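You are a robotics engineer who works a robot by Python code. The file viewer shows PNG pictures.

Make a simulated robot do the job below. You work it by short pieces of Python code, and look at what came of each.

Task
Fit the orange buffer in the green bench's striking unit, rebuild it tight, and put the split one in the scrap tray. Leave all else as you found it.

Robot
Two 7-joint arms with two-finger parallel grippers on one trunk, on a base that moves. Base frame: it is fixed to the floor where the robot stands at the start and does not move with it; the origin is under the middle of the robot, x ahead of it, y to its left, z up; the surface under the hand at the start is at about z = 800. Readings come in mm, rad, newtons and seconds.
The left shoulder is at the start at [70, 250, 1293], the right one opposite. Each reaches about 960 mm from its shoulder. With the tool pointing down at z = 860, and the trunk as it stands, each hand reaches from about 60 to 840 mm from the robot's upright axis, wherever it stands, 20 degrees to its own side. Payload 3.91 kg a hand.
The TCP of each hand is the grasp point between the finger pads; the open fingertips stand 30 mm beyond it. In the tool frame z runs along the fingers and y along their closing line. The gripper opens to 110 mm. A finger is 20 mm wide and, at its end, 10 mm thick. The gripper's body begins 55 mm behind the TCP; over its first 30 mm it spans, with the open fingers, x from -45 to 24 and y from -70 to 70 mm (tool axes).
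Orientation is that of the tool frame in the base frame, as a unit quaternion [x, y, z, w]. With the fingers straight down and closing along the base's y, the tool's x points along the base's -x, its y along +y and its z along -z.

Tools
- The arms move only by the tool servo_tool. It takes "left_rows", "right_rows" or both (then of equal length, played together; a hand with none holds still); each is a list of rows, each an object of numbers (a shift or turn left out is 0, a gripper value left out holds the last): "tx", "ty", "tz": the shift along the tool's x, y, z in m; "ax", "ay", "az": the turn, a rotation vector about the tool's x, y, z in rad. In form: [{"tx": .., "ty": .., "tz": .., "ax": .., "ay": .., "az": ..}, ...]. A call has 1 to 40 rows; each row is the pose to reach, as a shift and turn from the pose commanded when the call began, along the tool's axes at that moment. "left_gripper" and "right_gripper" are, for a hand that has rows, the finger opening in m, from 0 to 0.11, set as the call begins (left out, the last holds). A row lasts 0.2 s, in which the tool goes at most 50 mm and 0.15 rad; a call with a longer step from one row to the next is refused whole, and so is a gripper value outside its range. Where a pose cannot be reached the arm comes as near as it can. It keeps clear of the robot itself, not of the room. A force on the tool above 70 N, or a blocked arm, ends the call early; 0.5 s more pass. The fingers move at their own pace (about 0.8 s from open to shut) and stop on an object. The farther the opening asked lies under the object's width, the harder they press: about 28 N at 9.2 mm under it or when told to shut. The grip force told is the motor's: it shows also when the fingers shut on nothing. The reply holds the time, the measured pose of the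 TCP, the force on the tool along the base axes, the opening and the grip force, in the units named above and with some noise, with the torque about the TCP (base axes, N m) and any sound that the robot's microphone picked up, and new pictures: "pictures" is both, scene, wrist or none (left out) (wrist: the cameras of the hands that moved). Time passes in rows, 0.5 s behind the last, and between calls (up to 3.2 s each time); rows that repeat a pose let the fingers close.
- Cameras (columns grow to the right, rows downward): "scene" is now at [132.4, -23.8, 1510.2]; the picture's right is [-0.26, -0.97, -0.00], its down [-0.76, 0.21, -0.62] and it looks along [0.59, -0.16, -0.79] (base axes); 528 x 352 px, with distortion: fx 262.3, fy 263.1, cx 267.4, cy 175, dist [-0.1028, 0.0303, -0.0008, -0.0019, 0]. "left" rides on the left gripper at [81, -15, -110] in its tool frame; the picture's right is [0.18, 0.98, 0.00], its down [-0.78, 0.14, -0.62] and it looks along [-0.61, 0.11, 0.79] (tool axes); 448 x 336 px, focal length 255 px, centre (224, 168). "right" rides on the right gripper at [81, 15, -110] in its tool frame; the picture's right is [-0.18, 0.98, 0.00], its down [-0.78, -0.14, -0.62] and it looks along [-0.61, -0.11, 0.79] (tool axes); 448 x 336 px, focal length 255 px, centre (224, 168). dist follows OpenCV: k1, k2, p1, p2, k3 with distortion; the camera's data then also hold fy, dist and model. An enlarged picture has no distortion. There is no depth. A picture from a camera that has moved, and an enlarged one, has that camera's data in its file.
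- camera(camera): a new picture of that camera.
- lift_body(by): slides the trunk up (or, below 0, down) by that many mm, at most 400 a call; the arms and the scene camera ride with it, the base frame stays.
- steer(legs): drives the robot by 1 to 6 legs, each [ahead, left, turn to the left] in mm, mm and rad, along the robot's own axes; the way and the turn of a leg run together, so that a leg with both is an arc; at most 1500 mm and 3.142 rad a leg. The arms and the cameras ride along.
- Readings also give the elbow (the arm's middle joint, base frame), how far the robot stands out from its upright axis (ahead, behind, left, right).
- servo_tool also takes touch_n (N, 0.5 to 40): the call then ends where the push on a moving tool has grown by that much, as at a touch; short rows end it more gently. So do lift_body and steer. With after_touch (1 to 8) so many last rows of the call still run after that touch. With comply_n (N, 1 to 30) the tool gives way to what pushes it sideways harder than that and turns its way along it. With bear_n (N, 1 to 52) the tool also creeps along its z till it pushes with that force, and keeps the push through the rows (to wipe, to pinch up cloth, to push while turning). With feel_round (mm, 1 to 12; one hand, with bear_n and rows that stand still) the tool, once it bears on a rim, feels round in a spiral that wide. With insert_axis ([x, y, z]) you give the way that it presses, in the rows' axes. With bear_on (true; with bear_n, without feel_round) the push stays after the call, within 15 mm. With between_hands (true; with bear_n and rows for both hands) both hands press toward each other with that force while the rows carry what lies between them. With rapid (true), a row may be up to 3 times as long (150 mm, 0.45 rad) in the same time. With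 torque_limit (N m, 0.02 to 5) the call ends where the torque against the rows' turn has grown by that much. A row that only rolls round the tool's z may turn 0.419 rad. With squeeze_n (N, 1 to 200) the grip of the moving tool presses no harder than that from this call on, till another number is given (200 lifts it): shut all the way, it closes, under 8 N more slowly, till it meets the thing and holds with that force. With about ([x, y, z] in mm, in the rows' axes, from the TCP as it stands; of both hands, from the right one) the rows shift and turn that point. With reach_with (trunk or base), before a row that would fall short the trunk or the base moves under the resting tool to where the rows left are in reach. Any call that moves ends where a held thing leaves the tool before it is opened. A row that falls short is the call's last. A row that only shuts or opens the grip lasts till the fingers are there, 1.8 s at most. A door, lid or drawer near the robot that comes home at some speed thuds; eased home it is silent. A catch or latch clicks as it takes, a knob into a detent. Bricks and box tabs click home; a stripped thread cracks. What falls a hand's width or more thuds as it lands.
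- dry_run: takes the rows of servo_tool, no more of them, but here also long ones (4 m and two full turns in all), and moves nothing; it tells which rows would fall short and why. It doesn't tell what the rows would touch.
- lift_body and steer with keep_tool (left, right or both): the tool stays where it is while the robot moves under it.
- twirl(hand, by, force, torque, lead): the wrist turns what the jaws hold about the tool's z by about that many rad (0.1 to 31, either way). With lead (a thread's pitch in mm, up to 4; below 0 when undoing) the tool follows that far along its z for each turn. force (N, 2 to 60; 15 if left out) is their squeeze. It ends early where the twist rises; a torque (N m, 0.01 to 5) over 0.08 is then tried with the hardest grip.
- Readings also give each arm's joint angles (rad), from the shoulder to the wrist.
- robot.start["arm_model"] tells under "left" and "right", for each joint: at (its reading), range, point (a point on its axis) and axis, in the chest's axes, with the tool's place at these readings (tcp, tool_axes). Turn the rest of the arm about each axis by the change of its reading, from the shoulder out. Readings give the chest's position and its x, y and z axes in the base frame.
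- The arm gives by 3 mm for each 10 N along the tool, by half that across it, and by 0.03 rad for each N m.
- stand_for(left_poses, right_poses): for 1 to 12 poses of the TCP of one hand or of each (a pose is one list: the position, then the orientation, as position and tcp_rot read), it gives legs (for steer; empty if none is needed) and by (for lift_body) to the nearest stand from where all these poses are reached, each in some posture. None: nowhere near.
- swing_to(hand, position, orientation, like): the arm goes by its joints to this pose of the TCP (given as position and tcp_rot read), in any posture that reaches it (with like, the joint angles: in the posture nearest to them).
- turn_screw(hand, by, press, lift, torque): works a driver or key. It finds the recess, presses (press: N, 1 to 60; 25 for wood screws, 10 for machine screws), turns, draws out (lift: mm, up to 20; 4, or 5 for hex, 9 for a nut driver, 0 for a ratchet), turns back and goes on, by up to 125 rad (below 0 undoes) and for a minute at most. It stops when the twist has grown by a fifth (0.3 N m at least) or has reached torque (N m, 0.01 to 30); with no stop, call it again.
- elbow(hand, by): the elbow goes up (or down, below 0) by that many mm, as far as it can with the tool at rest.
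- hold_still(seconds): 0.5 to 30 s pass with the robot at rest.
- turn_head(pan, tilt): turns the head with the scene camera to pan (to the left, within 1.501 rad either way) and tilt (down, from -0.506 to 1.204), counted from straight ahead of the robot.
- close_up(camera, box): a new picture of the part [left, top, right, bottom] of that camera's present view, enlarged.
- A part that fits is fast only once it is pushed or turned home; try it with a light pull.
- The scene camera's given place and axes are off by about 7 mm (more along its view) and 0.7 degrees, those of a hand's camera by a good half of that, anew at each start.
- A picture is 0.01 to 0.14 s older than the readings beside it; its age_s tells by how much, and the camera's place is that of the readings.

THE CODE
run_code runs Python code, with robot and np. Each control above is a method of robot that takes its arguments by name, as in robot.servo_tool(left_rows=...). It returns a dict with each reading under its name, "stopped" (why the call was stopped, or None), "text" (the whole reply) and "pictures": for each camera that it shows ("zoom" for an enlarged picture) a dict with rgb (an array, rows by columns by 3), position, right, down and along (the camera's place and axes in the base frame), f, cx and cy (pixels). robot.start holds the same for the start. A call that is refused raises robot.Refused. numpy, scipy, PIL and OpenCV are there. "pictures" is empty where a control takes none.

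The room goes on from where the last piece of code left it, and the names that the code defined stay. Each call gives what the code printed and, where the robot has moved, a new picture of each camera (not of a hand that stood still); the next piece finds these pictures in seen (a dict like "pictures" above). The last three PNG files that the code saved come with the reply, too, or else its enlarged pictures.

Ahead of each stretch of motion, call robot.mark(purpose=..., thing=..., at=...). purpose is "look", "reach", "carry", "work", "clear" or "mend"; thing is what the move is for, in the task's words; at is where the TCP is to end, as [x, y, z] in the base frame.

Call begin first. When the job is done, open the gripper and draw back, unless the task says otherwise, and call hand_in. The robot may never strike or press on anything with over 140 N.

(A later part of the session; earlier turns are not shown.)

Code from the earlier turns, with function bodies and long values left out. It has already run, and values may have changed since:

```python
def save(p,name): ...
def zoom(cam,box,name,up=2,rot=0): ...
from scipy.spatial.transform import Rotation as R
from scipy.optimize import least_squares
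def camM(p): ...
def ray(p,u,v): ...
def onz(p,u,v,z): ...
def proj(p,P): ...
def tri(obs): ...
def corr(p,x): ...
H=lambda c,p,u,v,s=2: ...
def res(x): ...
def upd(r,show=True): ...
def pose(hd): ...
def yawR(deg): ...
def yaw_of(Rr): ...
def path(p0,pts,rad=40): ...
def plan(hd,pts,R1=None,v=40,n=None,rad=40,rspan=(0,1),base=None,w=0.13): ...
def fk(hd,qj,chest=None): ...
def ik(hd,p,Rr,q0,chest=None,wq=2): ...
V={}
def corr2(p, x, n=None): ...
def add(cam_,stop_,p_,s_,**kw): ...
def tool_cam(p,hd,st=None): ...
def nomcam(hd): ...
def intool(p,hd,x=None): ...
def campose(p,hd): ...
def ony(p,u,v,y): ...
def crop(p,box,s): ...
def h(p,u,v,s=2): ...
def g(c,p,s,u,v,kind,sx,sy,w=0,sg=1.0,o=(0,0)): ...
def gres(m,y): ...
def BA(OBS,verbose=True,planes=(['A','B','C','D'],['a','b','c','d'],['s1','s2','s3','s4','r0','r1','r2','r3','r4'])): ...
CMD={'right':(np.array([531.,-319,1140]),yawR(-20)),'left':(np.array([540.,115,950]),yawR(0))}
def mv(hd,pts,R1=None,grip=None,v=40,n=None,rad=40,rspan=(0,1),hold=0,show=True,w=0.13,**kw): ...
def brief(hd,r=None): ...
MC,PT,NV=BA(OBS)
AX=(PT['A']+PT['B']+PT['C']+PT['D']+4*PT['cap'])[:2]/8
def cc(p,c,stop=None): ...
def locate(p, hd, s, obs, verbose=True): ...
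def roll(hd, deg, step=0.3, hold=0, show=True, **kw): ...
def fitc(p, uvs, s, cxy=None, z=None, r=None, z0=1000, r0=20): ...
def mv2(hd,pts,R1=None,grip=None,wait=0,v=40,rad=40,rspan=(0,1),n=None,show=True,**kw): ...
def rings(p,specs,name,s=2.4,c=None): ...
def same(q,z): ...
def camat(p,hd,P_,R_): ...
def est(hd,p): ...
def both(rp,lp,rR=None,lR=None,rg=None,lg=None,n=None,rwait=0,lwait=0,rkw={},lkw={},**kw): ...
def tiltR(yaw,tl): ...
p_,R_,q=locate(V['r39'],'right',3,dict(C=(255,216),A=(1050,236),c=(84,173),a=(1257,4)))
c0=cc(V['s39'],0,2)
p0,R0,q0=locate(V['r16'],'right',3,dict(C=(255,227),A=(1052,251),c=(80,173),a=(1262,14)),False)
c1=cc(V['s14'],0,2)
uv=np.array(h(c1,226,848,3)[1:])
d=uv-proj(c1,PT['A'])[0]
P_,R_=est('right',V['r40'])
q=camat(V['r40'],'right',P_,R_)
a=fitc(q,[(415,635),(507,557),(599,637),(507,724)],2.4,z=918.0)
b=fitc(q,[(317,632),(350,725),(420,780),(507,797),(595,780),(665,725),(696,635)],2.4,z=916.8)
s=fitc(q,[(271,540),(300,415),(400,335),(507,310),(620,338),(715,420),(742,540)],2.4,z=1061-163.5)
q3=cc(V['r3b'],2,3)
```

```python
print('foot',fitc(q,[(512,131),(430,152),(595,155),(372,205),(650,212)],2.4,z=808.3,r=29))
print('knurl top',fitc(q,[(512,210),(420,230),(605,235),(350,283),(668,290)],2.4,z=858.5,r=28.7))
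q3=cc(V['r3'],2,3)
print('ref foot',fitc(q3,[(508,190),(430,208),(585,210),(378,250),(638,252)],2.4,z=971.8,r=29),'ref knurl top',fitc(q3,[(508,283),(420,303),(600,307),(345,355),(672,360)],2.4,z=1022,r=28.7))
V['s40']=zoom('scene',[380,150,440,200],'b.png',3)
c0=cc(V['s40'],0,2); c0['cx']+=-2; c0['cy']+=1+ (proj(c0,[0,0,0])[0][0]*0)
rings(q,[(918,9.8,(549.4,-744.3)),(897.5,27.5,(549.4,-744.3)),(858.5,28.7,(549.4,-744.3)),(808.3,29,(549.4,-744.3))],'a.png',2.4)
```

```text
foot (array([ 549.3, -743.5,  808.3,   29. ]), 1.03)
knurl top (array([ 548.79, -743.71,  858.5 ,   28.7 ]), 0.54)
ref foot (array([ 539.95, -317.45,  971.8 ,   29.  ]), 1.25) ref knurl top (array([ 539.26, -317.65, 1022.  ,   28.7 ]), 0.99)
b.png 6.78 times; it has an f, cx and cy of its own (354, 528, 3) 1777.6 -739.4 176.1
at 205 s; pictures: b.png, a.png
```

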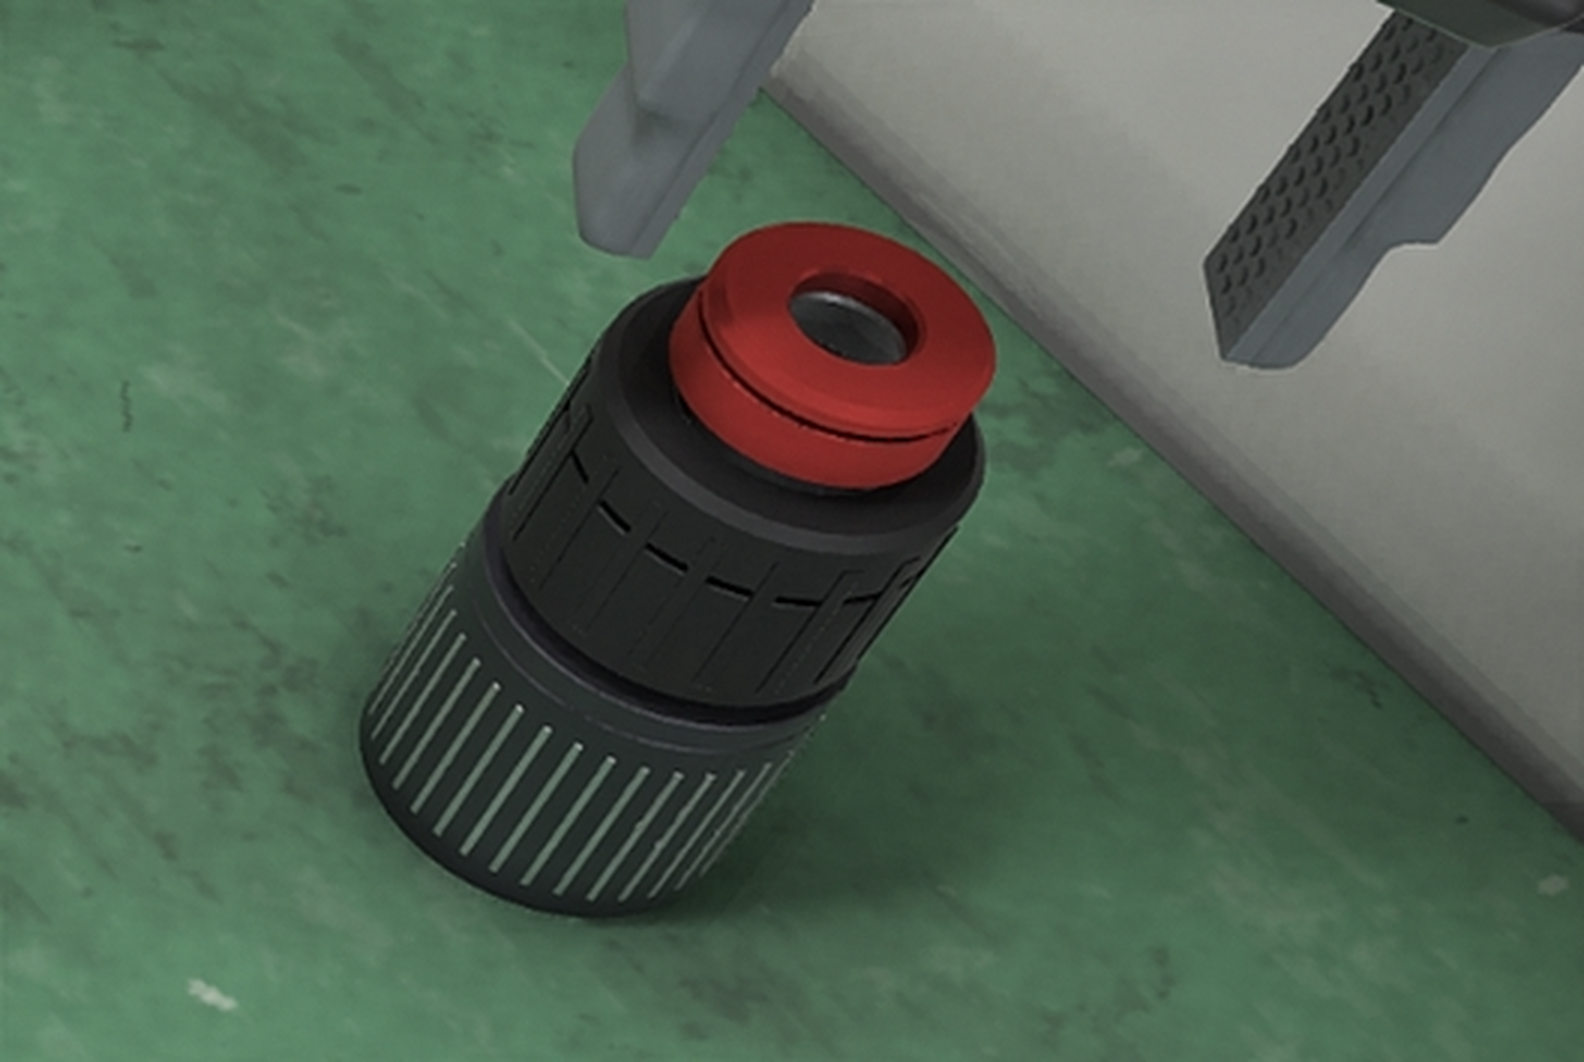

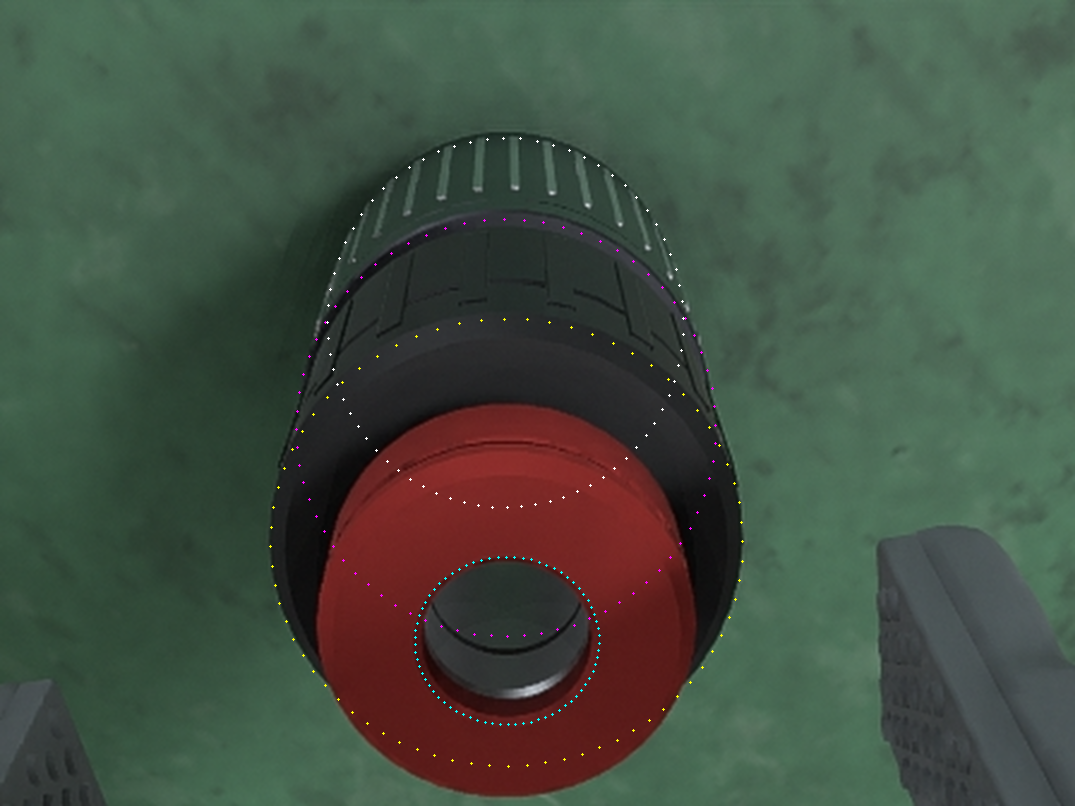

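```python
CMD['right']=(P_.copy(),CMD['right'][1])
robot.mark(purpose='reach',thing='striking unit nose',at=[548.6,-743.7,863])
r=mv('right',[(548.6,-743.7,935),(548.6,-743.7,863)],grip=68,v=18,rad=8)
V['r41']=zoom('right',[100,20,340,200],'a.png',2.4)
```

```text
right t 207.1 p [ 548.3 -744.   864.5] yaw -30.3 lean [ 0.11 -0.03] F [0.4, -0.7, 0.1] T [0.02, 0.0, -0.01] w 68.5 gf 0.0 j [0.813, 1.292, -1.258, 1.452, -1.726, 1.129, -2.452] el [214.8, -779.0, 1215.1]
a.png 1.87 times; it has an f, cx and cy of its own (336, 448, 3) 475.3 231.5 276.3
at 207 s; pictures: scene, right, a.png
```

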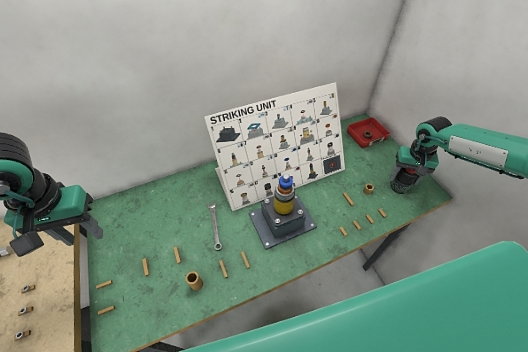

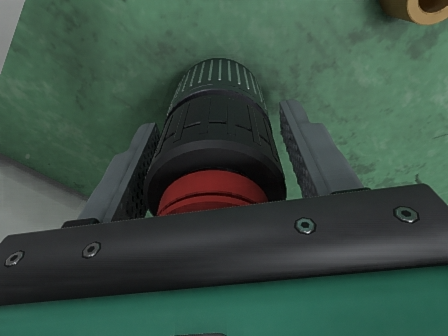

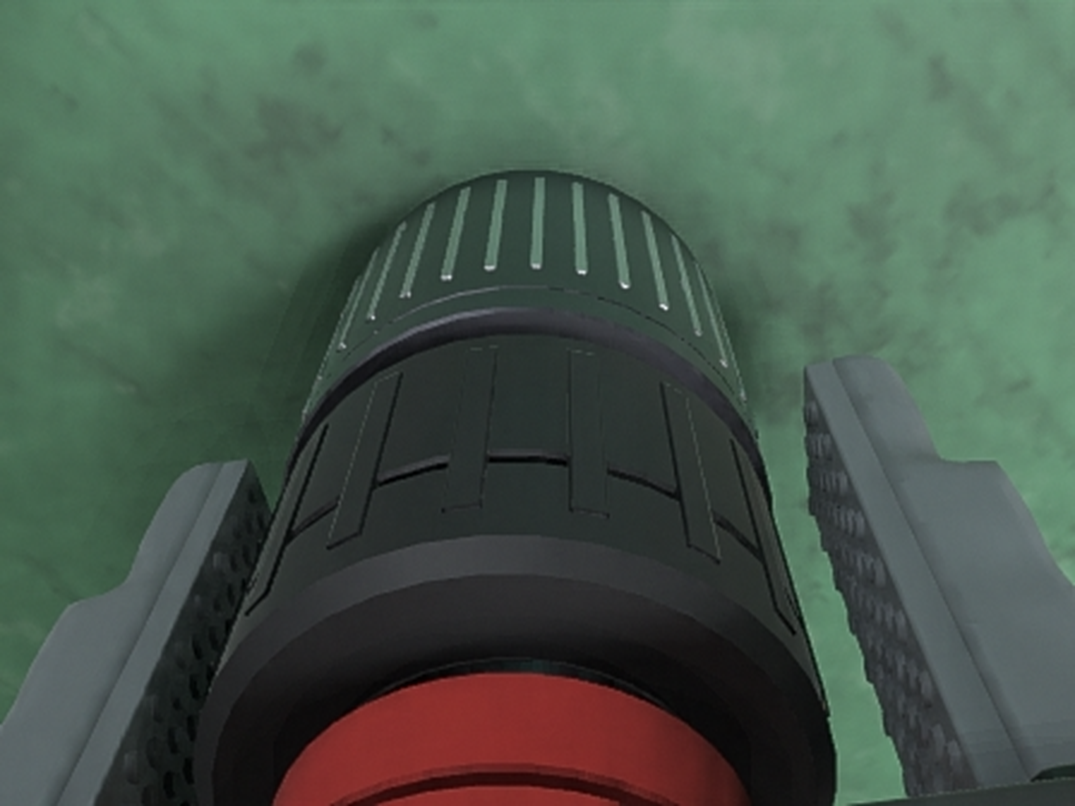

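```python
p5,R5,q5=locate(V['r5'],'right',2.4,dict(D=(781,131),B=(329,321),d=(910,36),b=(220,226)))
ribT5=[(377,333),(412,310),(452,292),(495,282),(540,280),(584,285),(627,297),(666,317),(700,342)]
ribB5=[(408,237),(438,216),(471,201),(507,193),(543,190),(580,195),(616,205),(649,223),(679,245)]
cap5=[(300,775),(380,706),(520,680),(650,708),(740,785)]
F5=[fitc(q5,u,2.4,AX,z0=z,r0=r_)[0] for u,z,r_ in((ribT5,1014,29),(ribB5,976,29),(cap5,1068,20))]; print(F5)
def fitbody(q,feats,x0):
    def f(x):
        out=[]
        for uvs,(z,r_) in feats:
            for u,v in uvs:
                _,u,v=h(q,u,v,2.4); P=onz(q,u,v,z+x[2]); d=P[:2]-x[:2]; n=np.linalg.norm(d)
                out.append(np.sign(n-r_)*np.linalg.norm(proj(q,np.r_[x[:2]+d/n*r_,z+x[2]])[0]-[u,v]))
        return out
    so=least_squares(f,x0); return so.x,np.std(so.fun)
P_,R_=est('right',V['r41']); q=camat(V['r41'],'right',P_,R_); print(P_)
ribT=[(371,319),(405,296),(446,278),(490,269),(536,268),(582,274),(625,288),(665,309),(699,335)]
ribB=[(402,224),(431,204),(466,188),(503,180),(540,178),(577,183),(613,194),(647,213),(675,236)]
capb=[(290,772),(370,701),(515,673),(645,701),(738,782)]
x,e=fitbody(q,[(ribT,F5[0][2:]),(ribB,F5[1][2:]),(capb,F5[2][2:])],[548,-744,-163]); print(x,e,'offset',x[:2]-P_[:2],'cap above TCP',1081.55+x[2]-P_[2],' first grip',1081.55-p5[2])
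```

```text
TCP [ 540.03 -317.35 1026.73] lean [-0.07  0.23] cost 8.2 vs cmd [ -8.57 426.35 163.73]
[array([ 539.17, -317.43, 1007.11,   28.68]), array([ 539.17, -317.43,  973.84,   29.04]), array([ 539.17, -317.43, 1066.64,   19.88])]
read [ 548.3 -744.   864.5] cam [ 550.59 -744.51  863.57] cmd [ 548.6 -743.7  863. ] lean [ 0.11 -0.03] [ 0.06 -0.01]
[ 549.16 -744.07  863.69]
[ 548.03 -743.91 -161.71] 0.32943446972102763 offset [-1.14  0.16] cap above TCP 56.1474326503029  first grip 54.816695700414584
at 207 s; pictures: none, as the robot has not moved
```

```python
CMD['right']=(P_.copy(),CMD['right'][1]); tgt=np.array([548.2,-743.9,864.0])
rows=plan('right',[tgt],n=2,base=CMD['right'])
r=upd(robot.servo_tool(right_rows=rows+[rows[-1]]*3,right_gripper=0.0),False); brief('right'); CMD['right']=(tgt,CMD['right'][1])
V['r42']=robot.close_up(camera='right',box=[100,20,340,200])['pictures']['zoom']
robot.mark(purpose='carry',thing='striking unit nose',at=[539.3,-317.5,1029])
tg=[(548.2,-743.9,1010),(542,-480,1135),(539.3,-317.5,1135),(539.3,-317.5,1098)]
print(robot.dry_run(right_rows=plan('right',tg,yawR(40),base=CMD['right'],v=32,rad=[70,80,25],rspan=(.35,.93)))['text'])
r=mv('right',tg,yawR(40),v=32,rad=[70,80,25],rspan=(.35,.93))
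V['r43']=zoom('right',[100,0,340,180],'a.png',2.4)
V['s43']=zoom('scene',[258,150,318,215],'b.png',3)
```

```text
right t 208.5 p [ 547.7 -744.3  864.5] yaw -30.3 lean [0.14 0.08] F [1.1, -1.0, 1.8] T [-0.15, 0.16, -0.04] w 56.6 gf 27.4 j [0.813, 1.293, -1.258, 1.454, -1.726, 1.131, -2.452] el [209.7, -776.8, 1216.5]
   > left_mean force: [0.3, 0.21, 0.27]
   > right_mean force: [-0.46, -1.36, 1.27]
every row is in reach
right t 214.8 p [ 539.9 -317.1 1097.5] yaw 39.6 lean [-0.18 -0.19] F [-0.1, 0.4, -6.3] T [0.01, 0.01, 0.0] w 56.6 gf 27.4 j [1.363, 0.766, -1.339, 2.073, -1.665, 1.721, -2.552] el [410.5, -660.6, 1235.7]
a.png 1.87 times; it has an f, cx and cy of its own (336, 448, 3) 475.3 231.5 313.6
b.png 5.43 times; it has an f, cx and cy of its own (354, 528, 3) 1425.4 150.9 135.8
at 215 s; pictures: scene, right, a.png, b.png
```

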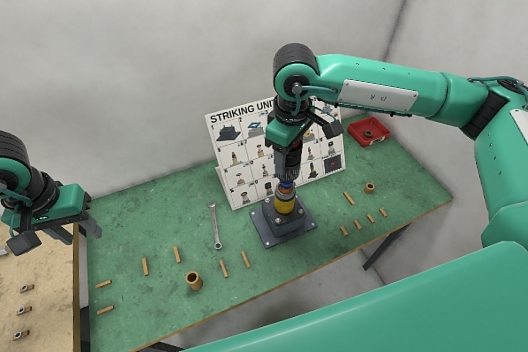

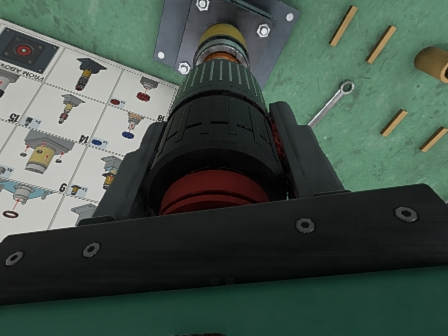

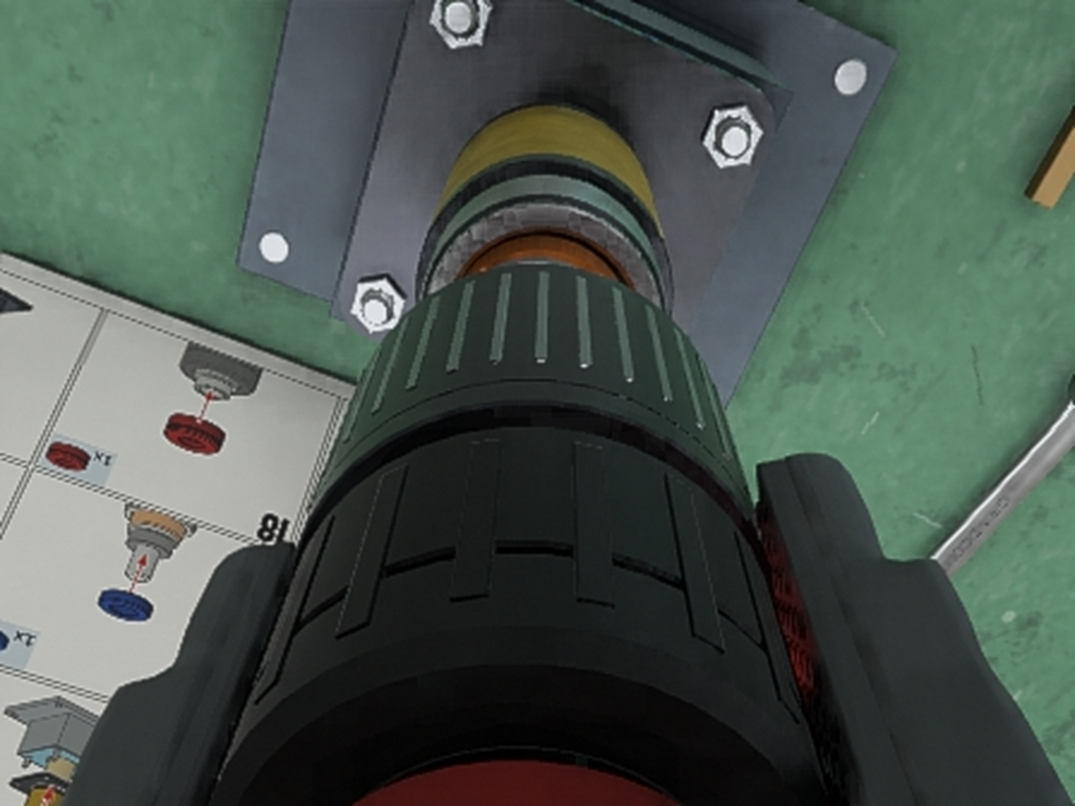

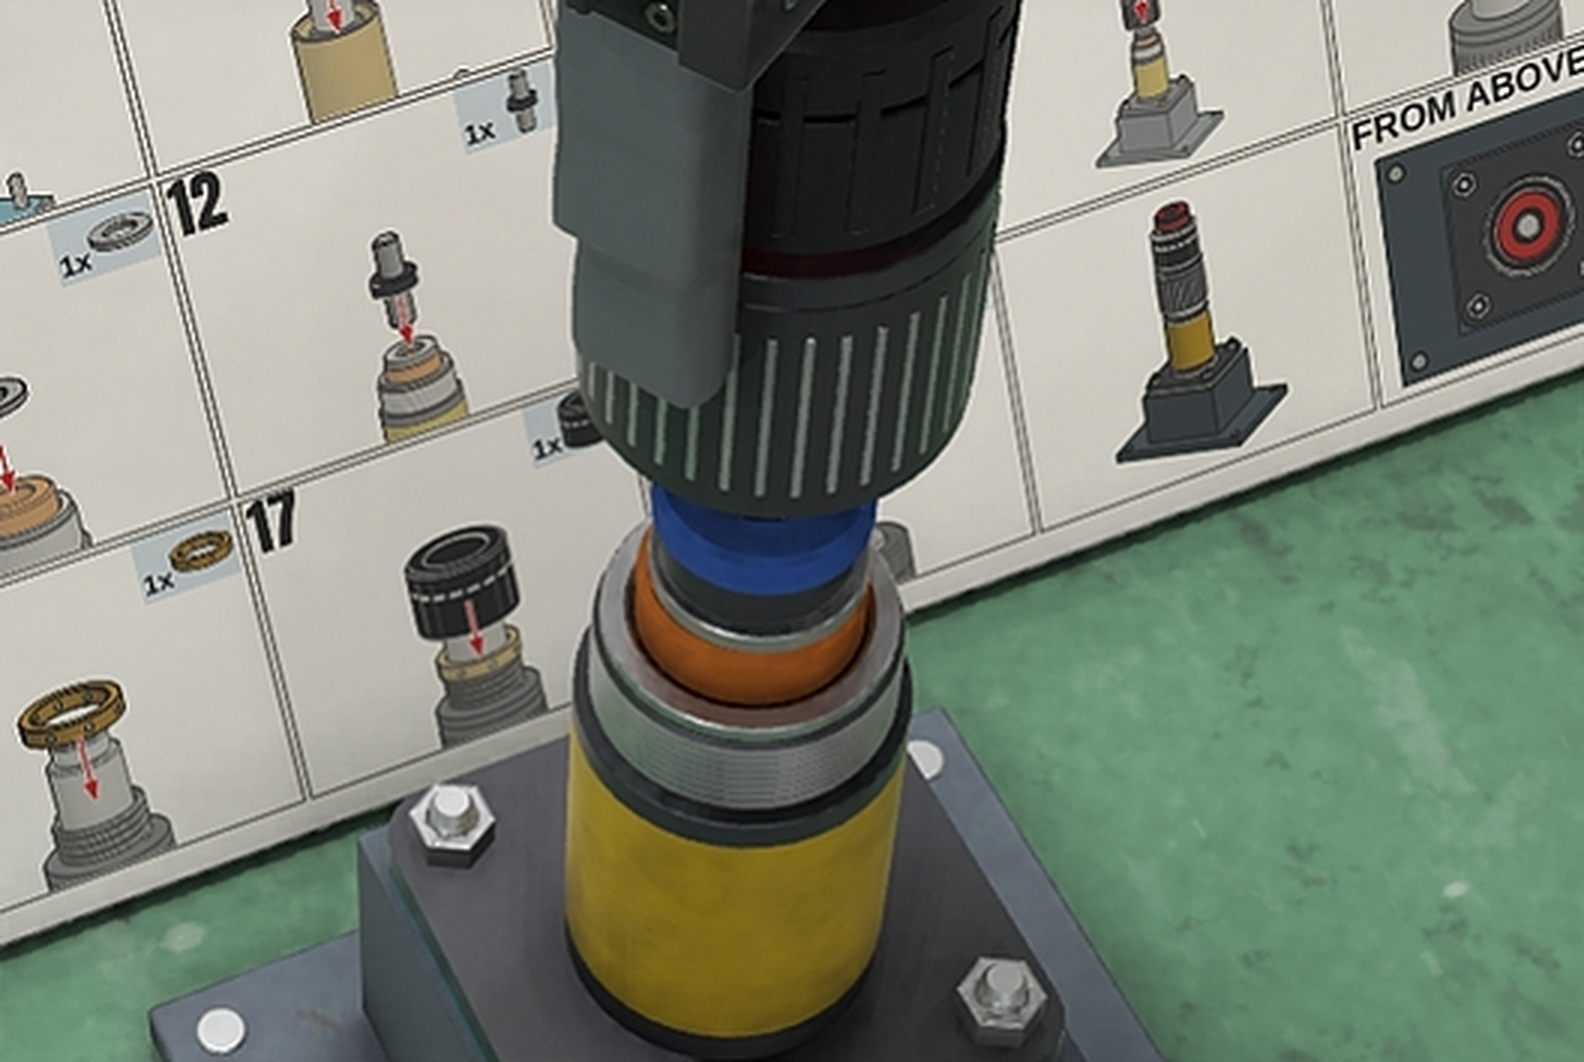

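```python
p_,R_,q=locate(V['r43'],'right',2.4,dict(C=(458,15),B=(735,139),D=(375,311),b=(850,77),d=(274,247)))
ribT=[(376,411),(412,386),(453,369),(497,360),(541,360),(585,366),(629,380),(667,400),(700,428)]
ribB=[(406,317),(437,297),(471,283),(507,275),(544,273),(581,277),(617,289),(650,307),(679,330)]
capb=[(380,792),(440,769),(520,760),(600,772),(660,795)]
x,e=fitbody(q,[(ribT,F5[0][2:]),(ribB,F5[1][2:]),(capb,F5[2][2:])],[539,-317,70]); print(x,e,x[:2]-p_[:2],1081.55+x[2]-p_[2])
for u,f in((ribT,F5[0]),(ribB,F5[1]),(capb,F5[2])): print(fitc(q,u,2.4,z=f[2]+x[2],r=f[3]))
c0=cc(V['s43'],0,2); uv=np.array(h(c0,450,804,3)[1:]); d=uv-proj(c0,PT['A'])[0]; c0['cx']+=d[0]; c0['cy']+=d[1]
print('scene rib bottoms',fitc(c0,[(631,447),(658,465),(691,479),(724,489),(759,495),(795,496),(831,492),(865,484),(896,470),(922,452)],3,z=F5[1][2]+x[2],r=29.2))
c1=cc(V['s3'],0,2); uv=np.array(h(c1,452,794,3)[1:]); d=uv-proj(c1,PT['A'])[0]; c1['cx']+=d[0]; c1['cy']+=d[1]
print('ref',fitc(c1,[(619,726),(647,745),(676,758),(707,767),(739,772),(772,772),(804,767),(835,758),(863,745)],3,z=F5[1][2],r=29.2))
```

```text
TCP [ 539.74 -317.13 1097.96] lean [-0.07 -0.23] cost 5.5 vs cmd [ 0.44  0.37 -0.04]
[ 539.34 -317.53   72.25] 0.49551893889366533 [-0.4 -0.4] 55.83906442222769
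(array([ 539.39, -317.77, 1079.36,   28.68]), 0.34)
(array([ 539.37, -317.45, 1046.09,   29.04]), 0.17)
(array([ 539.23, -317.29, 1138.89,   19.88]), 0.44)
scene rib bottoms (array([ 538.72, -317.59, 1046.09,   29.2 ]), 0.18)
ref (array([ 539.23, -317.42,  973.84,   29.2 ]), 0.07)
at 215 s; pictures: none, as the robot has not moved
```

```python
CMD['right']=(p_.copy(),CMD['right'][1])
r=mv('right',[(539.8,-317.1,1027)],n=18,touch_n=4)
V['r44']=zoom('right',[100,20,340,200],'a.png',2.4)
V['s44']=zoom('scene',[265,175,305,215],'b.png',2)
```

```text
STOPPED stopped in row 17 (right hand): the force on the tool changed by as much as was asked; the commanded pose now lies on the row's line, as far along as the tool got
right t 218.7 p [ 539.4 -318.4 1030.8] yaw 39.6 lean [-0.18 -0.19] F [-0.3, 1.1, -6.2] T [0.06, 0.01, -0.02] w 56.6 gf 27.9 j [1.262, 0.77, -1.403, 2.053, -1.792, 1.628, -2.574] el [403.8, -661.3, 1207.4]
   > stopped in row 17 (right hand): the force on the tool changed by as much as was asked; the commanded pose now lies on the row's line, as far along as the tool got
a.png 1.87 times; it has an f, cx and cy of its own (336, 448, 3) 475.3 231.5 276.3
b.png 8.84 times; it has an f, cx and cy of its own (354, 528, 3) 2318.8 107.3 -0.1
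at 219 s; pictures: scene, right, a.png, b.png
```

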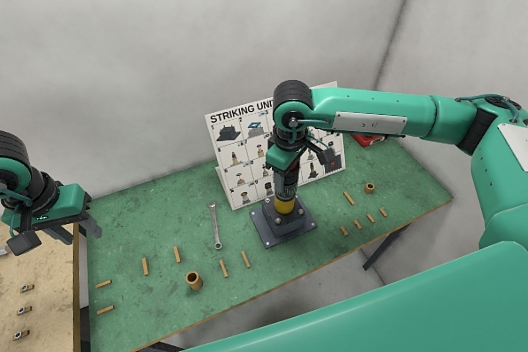

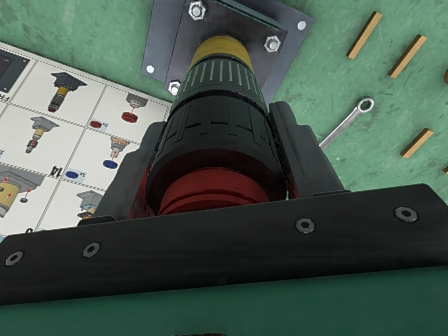

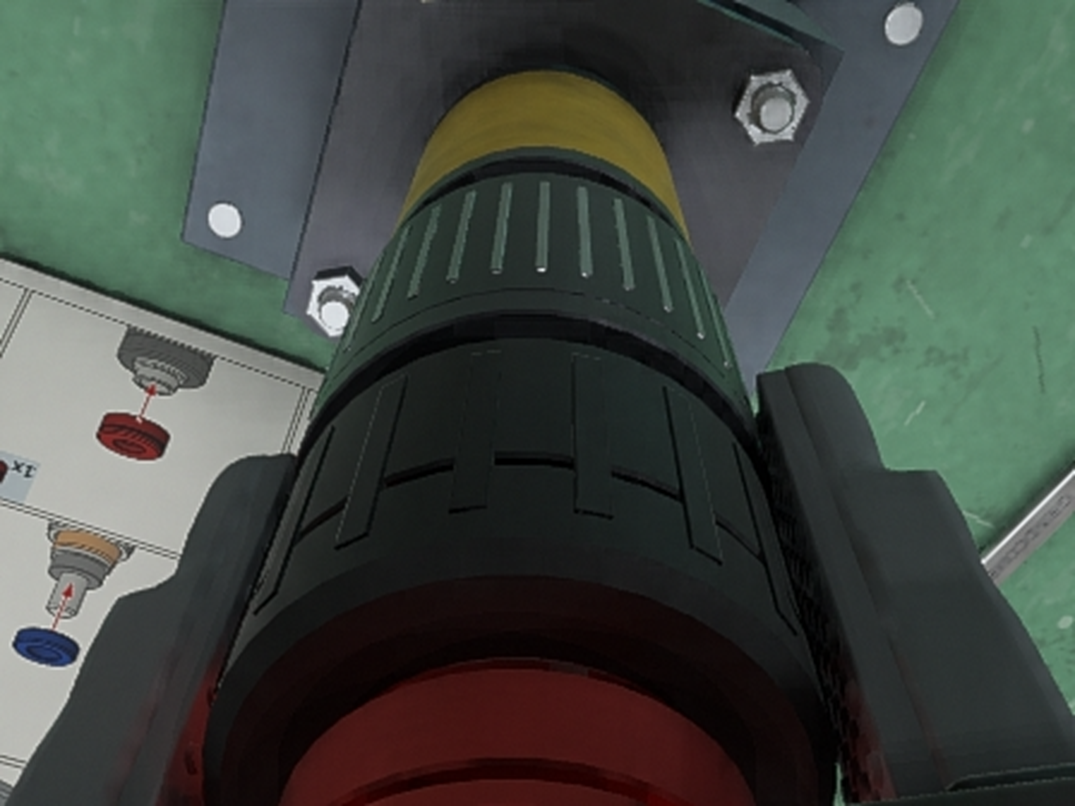

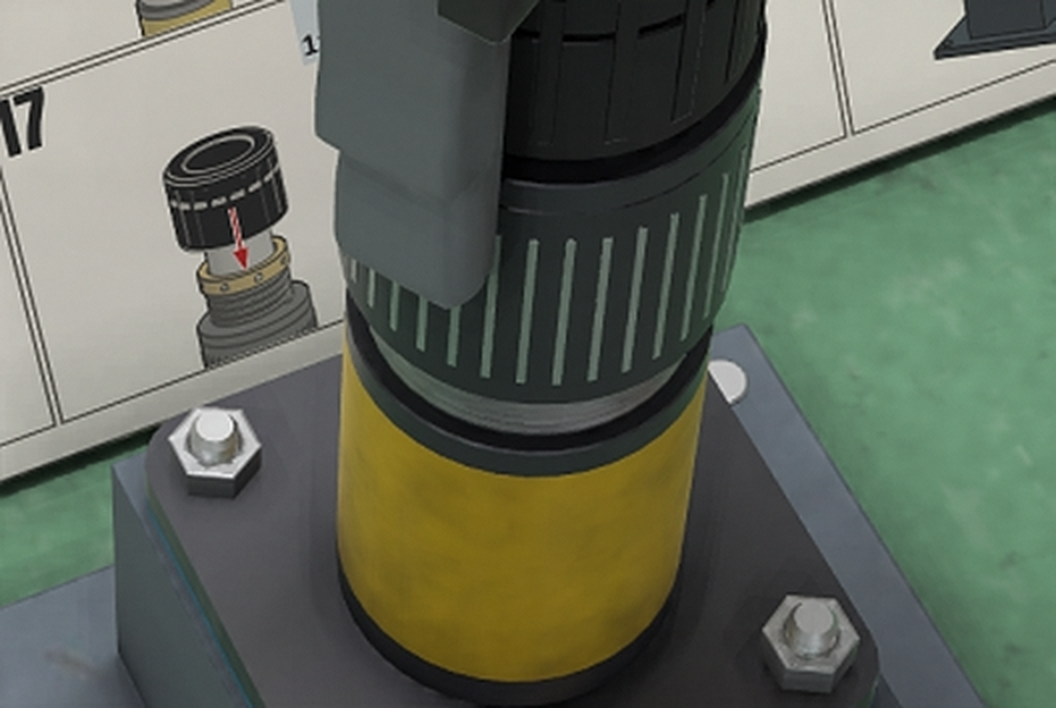

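```python
p_,R_,q=locate(V['r44'],'right',2.4,dict(B=(774,112),D=(333,313),b=(904,23),d=(225,220)))
CMD['right']=(p_.copy(),yawR(40))
robot.mark(purpose='work',thing='striking unit nose',at=[539.4,-317.4,1027])
r=mv('right',[p_+[0,0,-3.2]],n=2,hold=1)
r=roll('right',-265,step=0.3,hold=2,torque_limit=0.5)
V['r45']=zoom('right',[100,20,340,200],'a.png',2.4)
V['s45']=zoom('scene',[265,175,305,215],'b.png',2)
```

```text
TCP [ 539.89 -316.71 1031.87] lean [-0.11 -0.27] cost 5.0 vs cmd [0.49 1.69 1.07]
right t 219.5 p [ 539.3 -318.4 1030.7] yaw 39.6 lean [-0.18 -0.19] F [1.0, -0.8, 2.5] T [0.11, 0.12, -0.02] w 56.6 gf 28.1 j [1.262, 0.77, -1.403, 2.051, -1.792, 1.628, -2.578] el [403.8, -661.3, 1207.4]
right t 224.1 p [ 537.9 -317.  1029.5] yaw 134.6 lean [0. 0.] F [-3.9, -1.3, -3.8] T [0.01, -0.01, 0.05] w 56.6 gf 27.7 j [1.068, 0.73, -1.176, 2.053, -1.885, 1.773, 2.009] el [393.0, -651.8, 1153.0]
   > left_mean force: [-0.07, 0.25, -0.06]
   > right_mean force: [-3.15, -1.26, -3.97]
a.png 1.87 times; it has an f, cx and cy of its own (336, 448, 3) 475.3 231.5 276.3
b.png 8.84 times; it has an f, cx and cy of its own (354, 528, 3) 2318.8 107.3 -0.1
at 224 s; pictures: scene, right, a.png, b.png
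```

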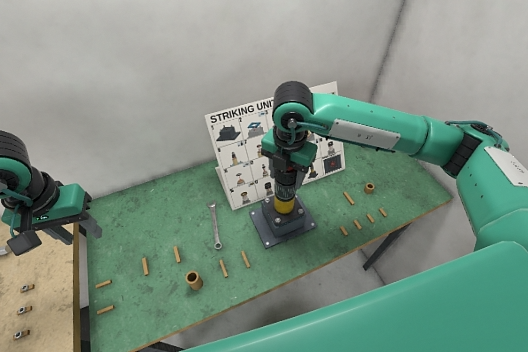

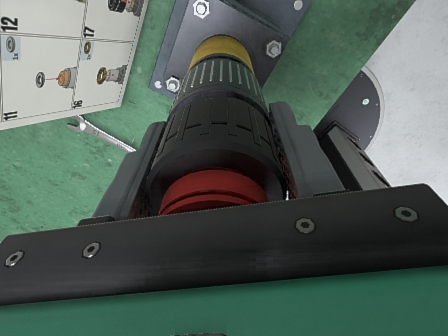

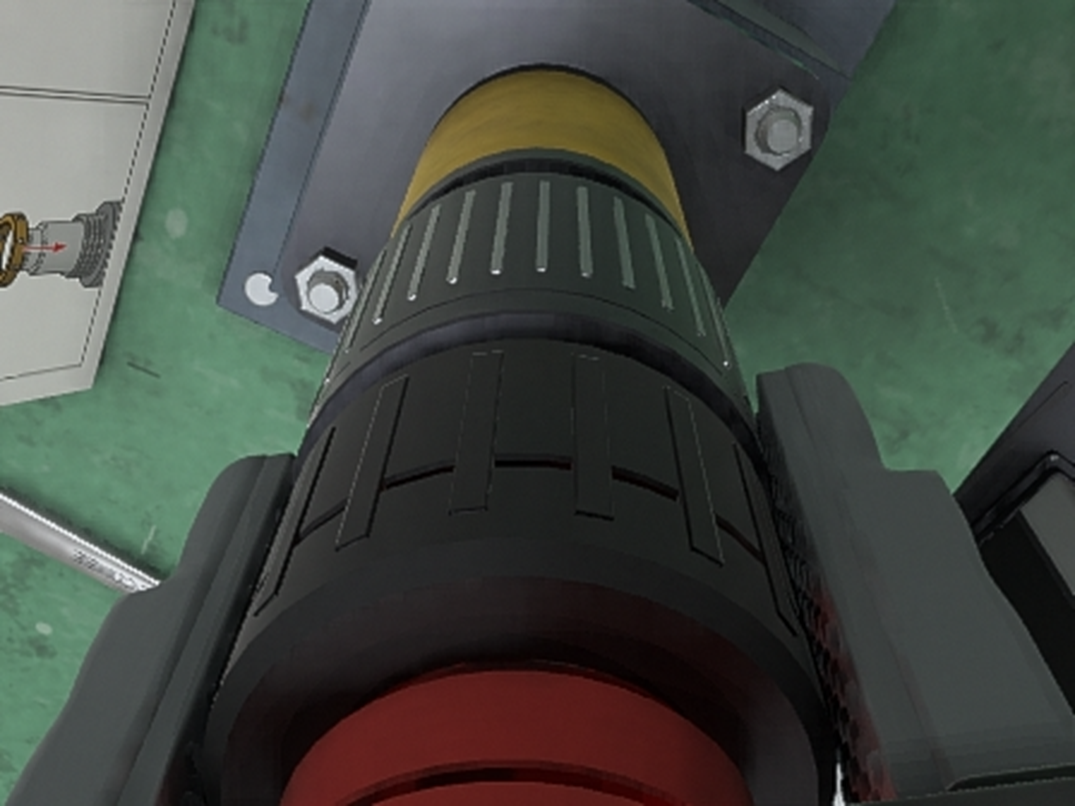

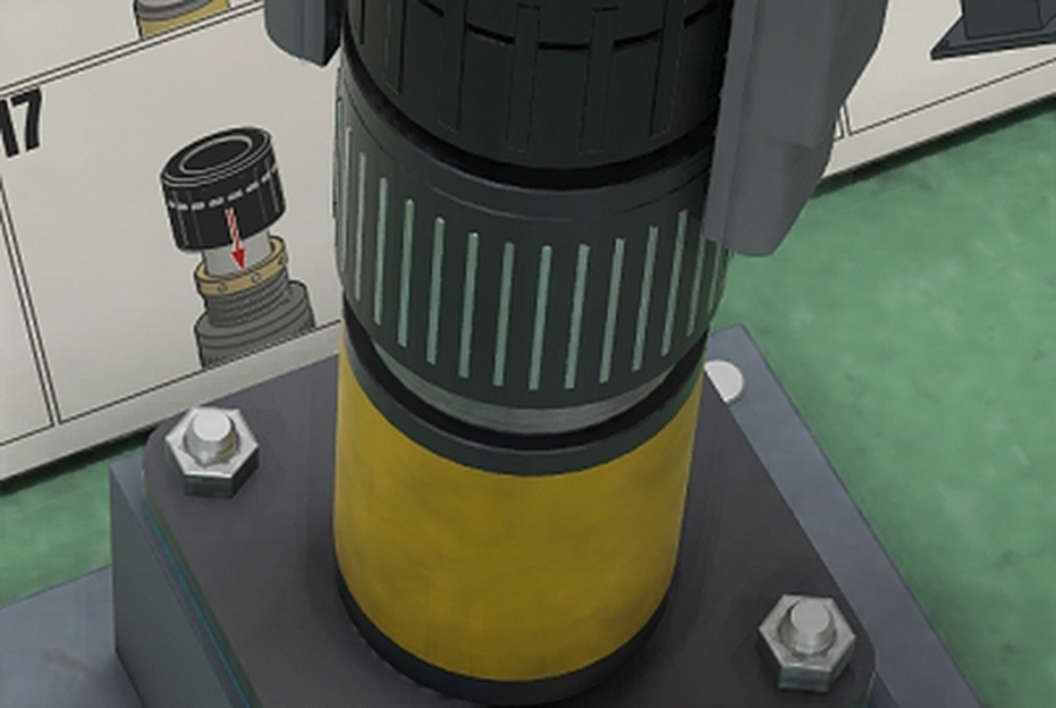

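```python
def back(deg,dz,opening=67):
    n=int(np.ceil(abs(np.radians(deg))/0.38*1.33)); t=np.arange(1,n+1)/n; a=.25
    u=np.where(t<a,t*t/(2*a),np.where(t>1-a,1-a-(1-t)**2/(2*a),t-a/2))/(1-a)
    rows=[{},{}]+[dict(az=float(-np.radians(deg)*k)) for k in u]; rows[-1]['tz']=-dz/1000
    r=upd(robot.servo_tool(right_rows=rows,right_gripper=opening/1000),False)
    if r['stopped']: print('STOPPED',r['stopped']); return False
    CMD['right']=(CMD['right'][0]+[0,0,dz],R.from_euler('z',deg,degrees=True)*CMD['right'][1])
    r=upd(robot.servo_tool(right_rows=[{}]*2,right_gripper=0.0),False); brief('right'); return True
robot.mark(purpose='work',thing='striking unit nose',at=[539.4,-317.4,1026.5])
for dz in(0.0,-1.1):
    if not back(265,dz): break
    r=roll('right',-265,step=0.3,torque_limit=0.35)
    if r['stopped']: break
V['r46']=zoom('right',[100,20,340,200],'a.png',2.4)
V['s46']=zoom('scene',[265,175,305,215],'b.png',2)
```

```text
right t 230.2 p [ 539.8 -316.2 1028.5] yaw 39.9 lean [-0.11 -0.04] F [-0.8, -1.4, -0.1] T [-0.04, -0.1, 0.01] w 56.7 gf 27.6 j [1.332, 0.777, -1.494, 2.051, -1.768, 1.569, -2.567] el [405.0, -665.8, 1226.7]
   > left_mean force: [0.06, 0.0, -0.06]
   > right_mean force: [-0.32, -0.77, -0.06]
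right t 234.6 p [ 538.5 -317.6 1027.9] yaw 134.7 lean [ 0.11 -0.04] F [-2.4, -1.9, -0.3] T [-0.01, -0.03, 0.06] w 56.7 gf 28.0 j [1.072, 0.731, -1.183, 2.054, -1.887, 1.768, 2.009] el [392.0, -650.6, 1154.1]
right t 239.7 p [ 539.  -317.4 1028.1] yaw 39.9 lean [ 0.01 -0.36] F [-1.0, -1.8, 0.6] T [0.01, -0.09, -0.02] w 56.7 gf 28.4 j [1.339, 0.775, -1.51, 2.051, -1.772, 1.56, -2.566] el [408.1, -662.0, 1228.5]
   > left_mean force: [-0.17, 0.14, -0.26]
   > right_mean force: [-0.21, -1.11, 0.02]
right t 244.3 p [ 538.  -317.2 1027.3] yaw 134.5 lean [ 0.06 -0.15] F [-1.7, -2.2, 0.1] T [-0.04, -0.05, 0.02] w 56.7 gf 28.3 j [1.068, 0.731, -1.182, 2.054, -1.89, 1.768, 2.011] el [392.2, -648.9, 1151.1]
a.png 1.87 times; it has an f, cx and cy of its own (336, 448, 3) 475.3 231.5 276.3
b.png 8.84 times; it has an f, cx and cy of its own (354, 528, 3) 2318.8 107.3 -0.1
at 244 s; pictures: scene, right, a.png, b.png
```

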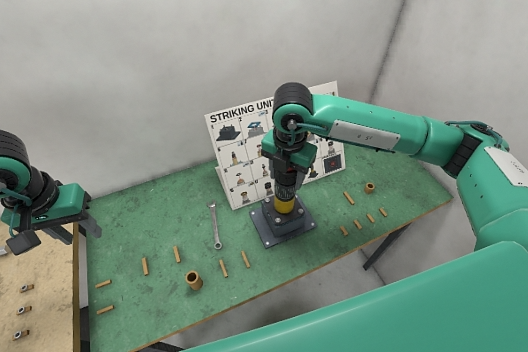

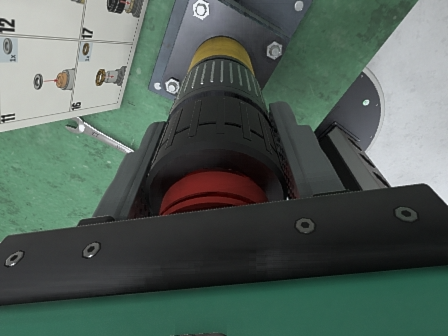

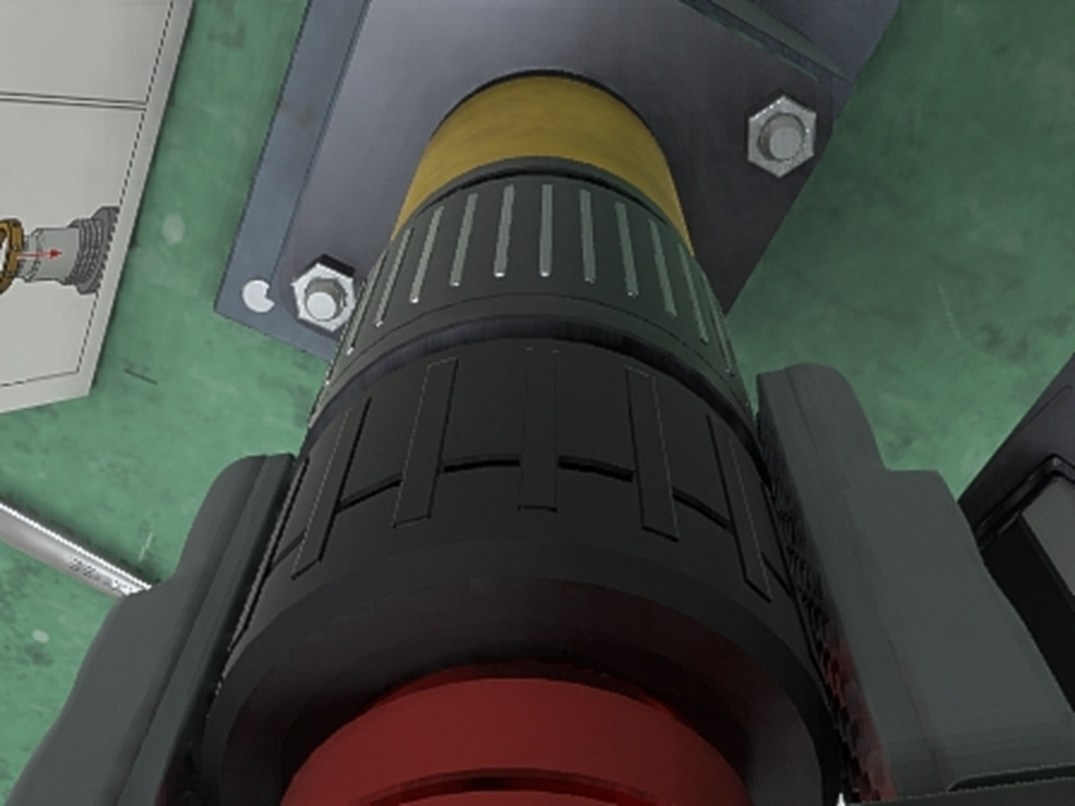

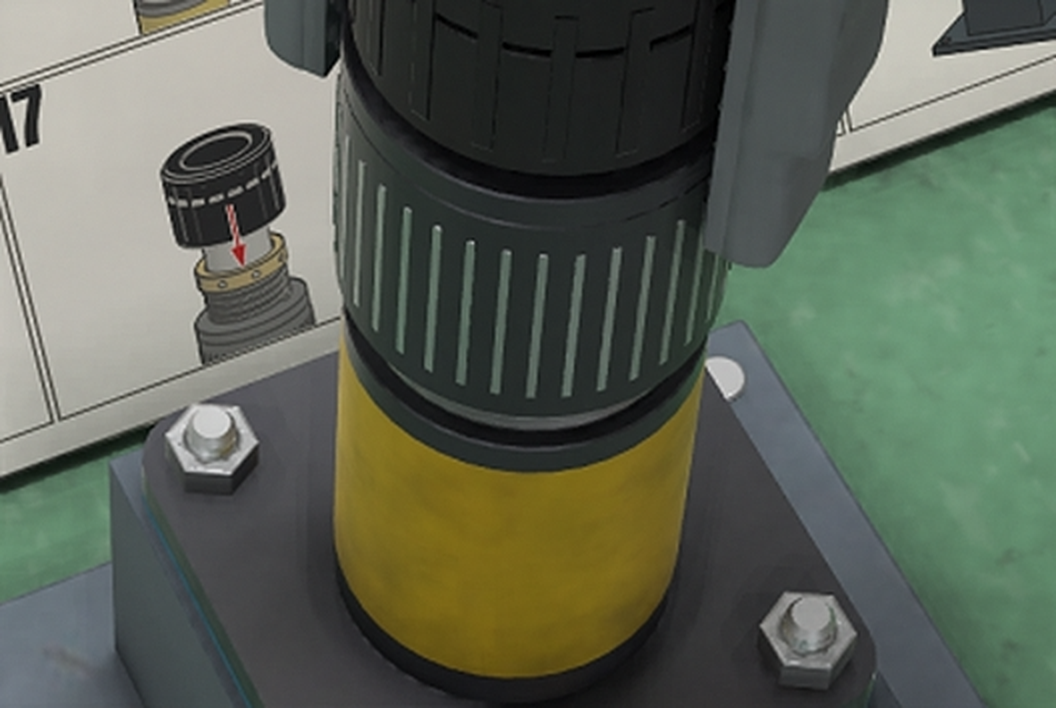

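```python
if back(265,-1.1):
    r=roll('right',-110,step=0.25,torque_limit=0.35)
    if not r['stopped']:
        rows=[dict(az=0.068*(i+1)) for i in range(40)]
        r=upd(robot.servo_tool(right_rows=rows,torque_limit=0.5),False); print(r['stopped']); brief('right')
        CMD['right']=(CMD['right'][0],yawR(yaw_of(pose('right')[1])))
V['r47']=zoom('right',[100,20,340,200],'a.png',2.4)
V['s47']=zoom('scene',[265,175,305,215],'b.png',2)
```

```text
right t 249.5 p [ 540.5 -316.8 1026.6] yaw 40.0 lean [ 0.25 -0.03] F [0.6, 0.6, -0.9] T [-0.02, -0.08, -0.01] w 56.7 gf 28.3 j [1.339, 0.777, -1.51, 2.053, -1.773, 1.553, -2.566] el [407.3, -666.7, 1225.0]
   > left_mean force: [-0.32, 0.23, 0.23]
   > right_mean force: [0.27, 0.35, 0.19]
right t 252.0 p [ 538.4 -318.8 1026. ] yaw -70.2 lean [-0.13 -0.19] F [-0.9, -3.7, -0.9] T [-0.18, 0.04, 0.04] w 56.7 gf 28.4 j [1.227, 0.766, -1.384, 2.047, -1.817, 1.637, -0.667] el [404.6, -663.0, 1196.7]
None
right t 260.4 p [ 538.3 -316.9 1025.7] yaw 134.2 lean [ 0.11 -0.04] F [-2.7, -0.7, -0.6] T [0.02, 0.11, 0.19] w 56.7 gf 28.1 j [1.063, 0.73, -1.18, 2.053, -1.894, 1.772, 2.016] el [391.2, -650.5, 1149.5]
a.png 1.87 times; it has an f, cx and cy of its own (336, 448, 3) 475.3 231.5 276.3
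b.png 8.84 times; it has an f, cx and cy of its own (354, 528, 3) 2318.8 107.3 -0.1
at 260 s; pictures: scene, a.png, b.png
```

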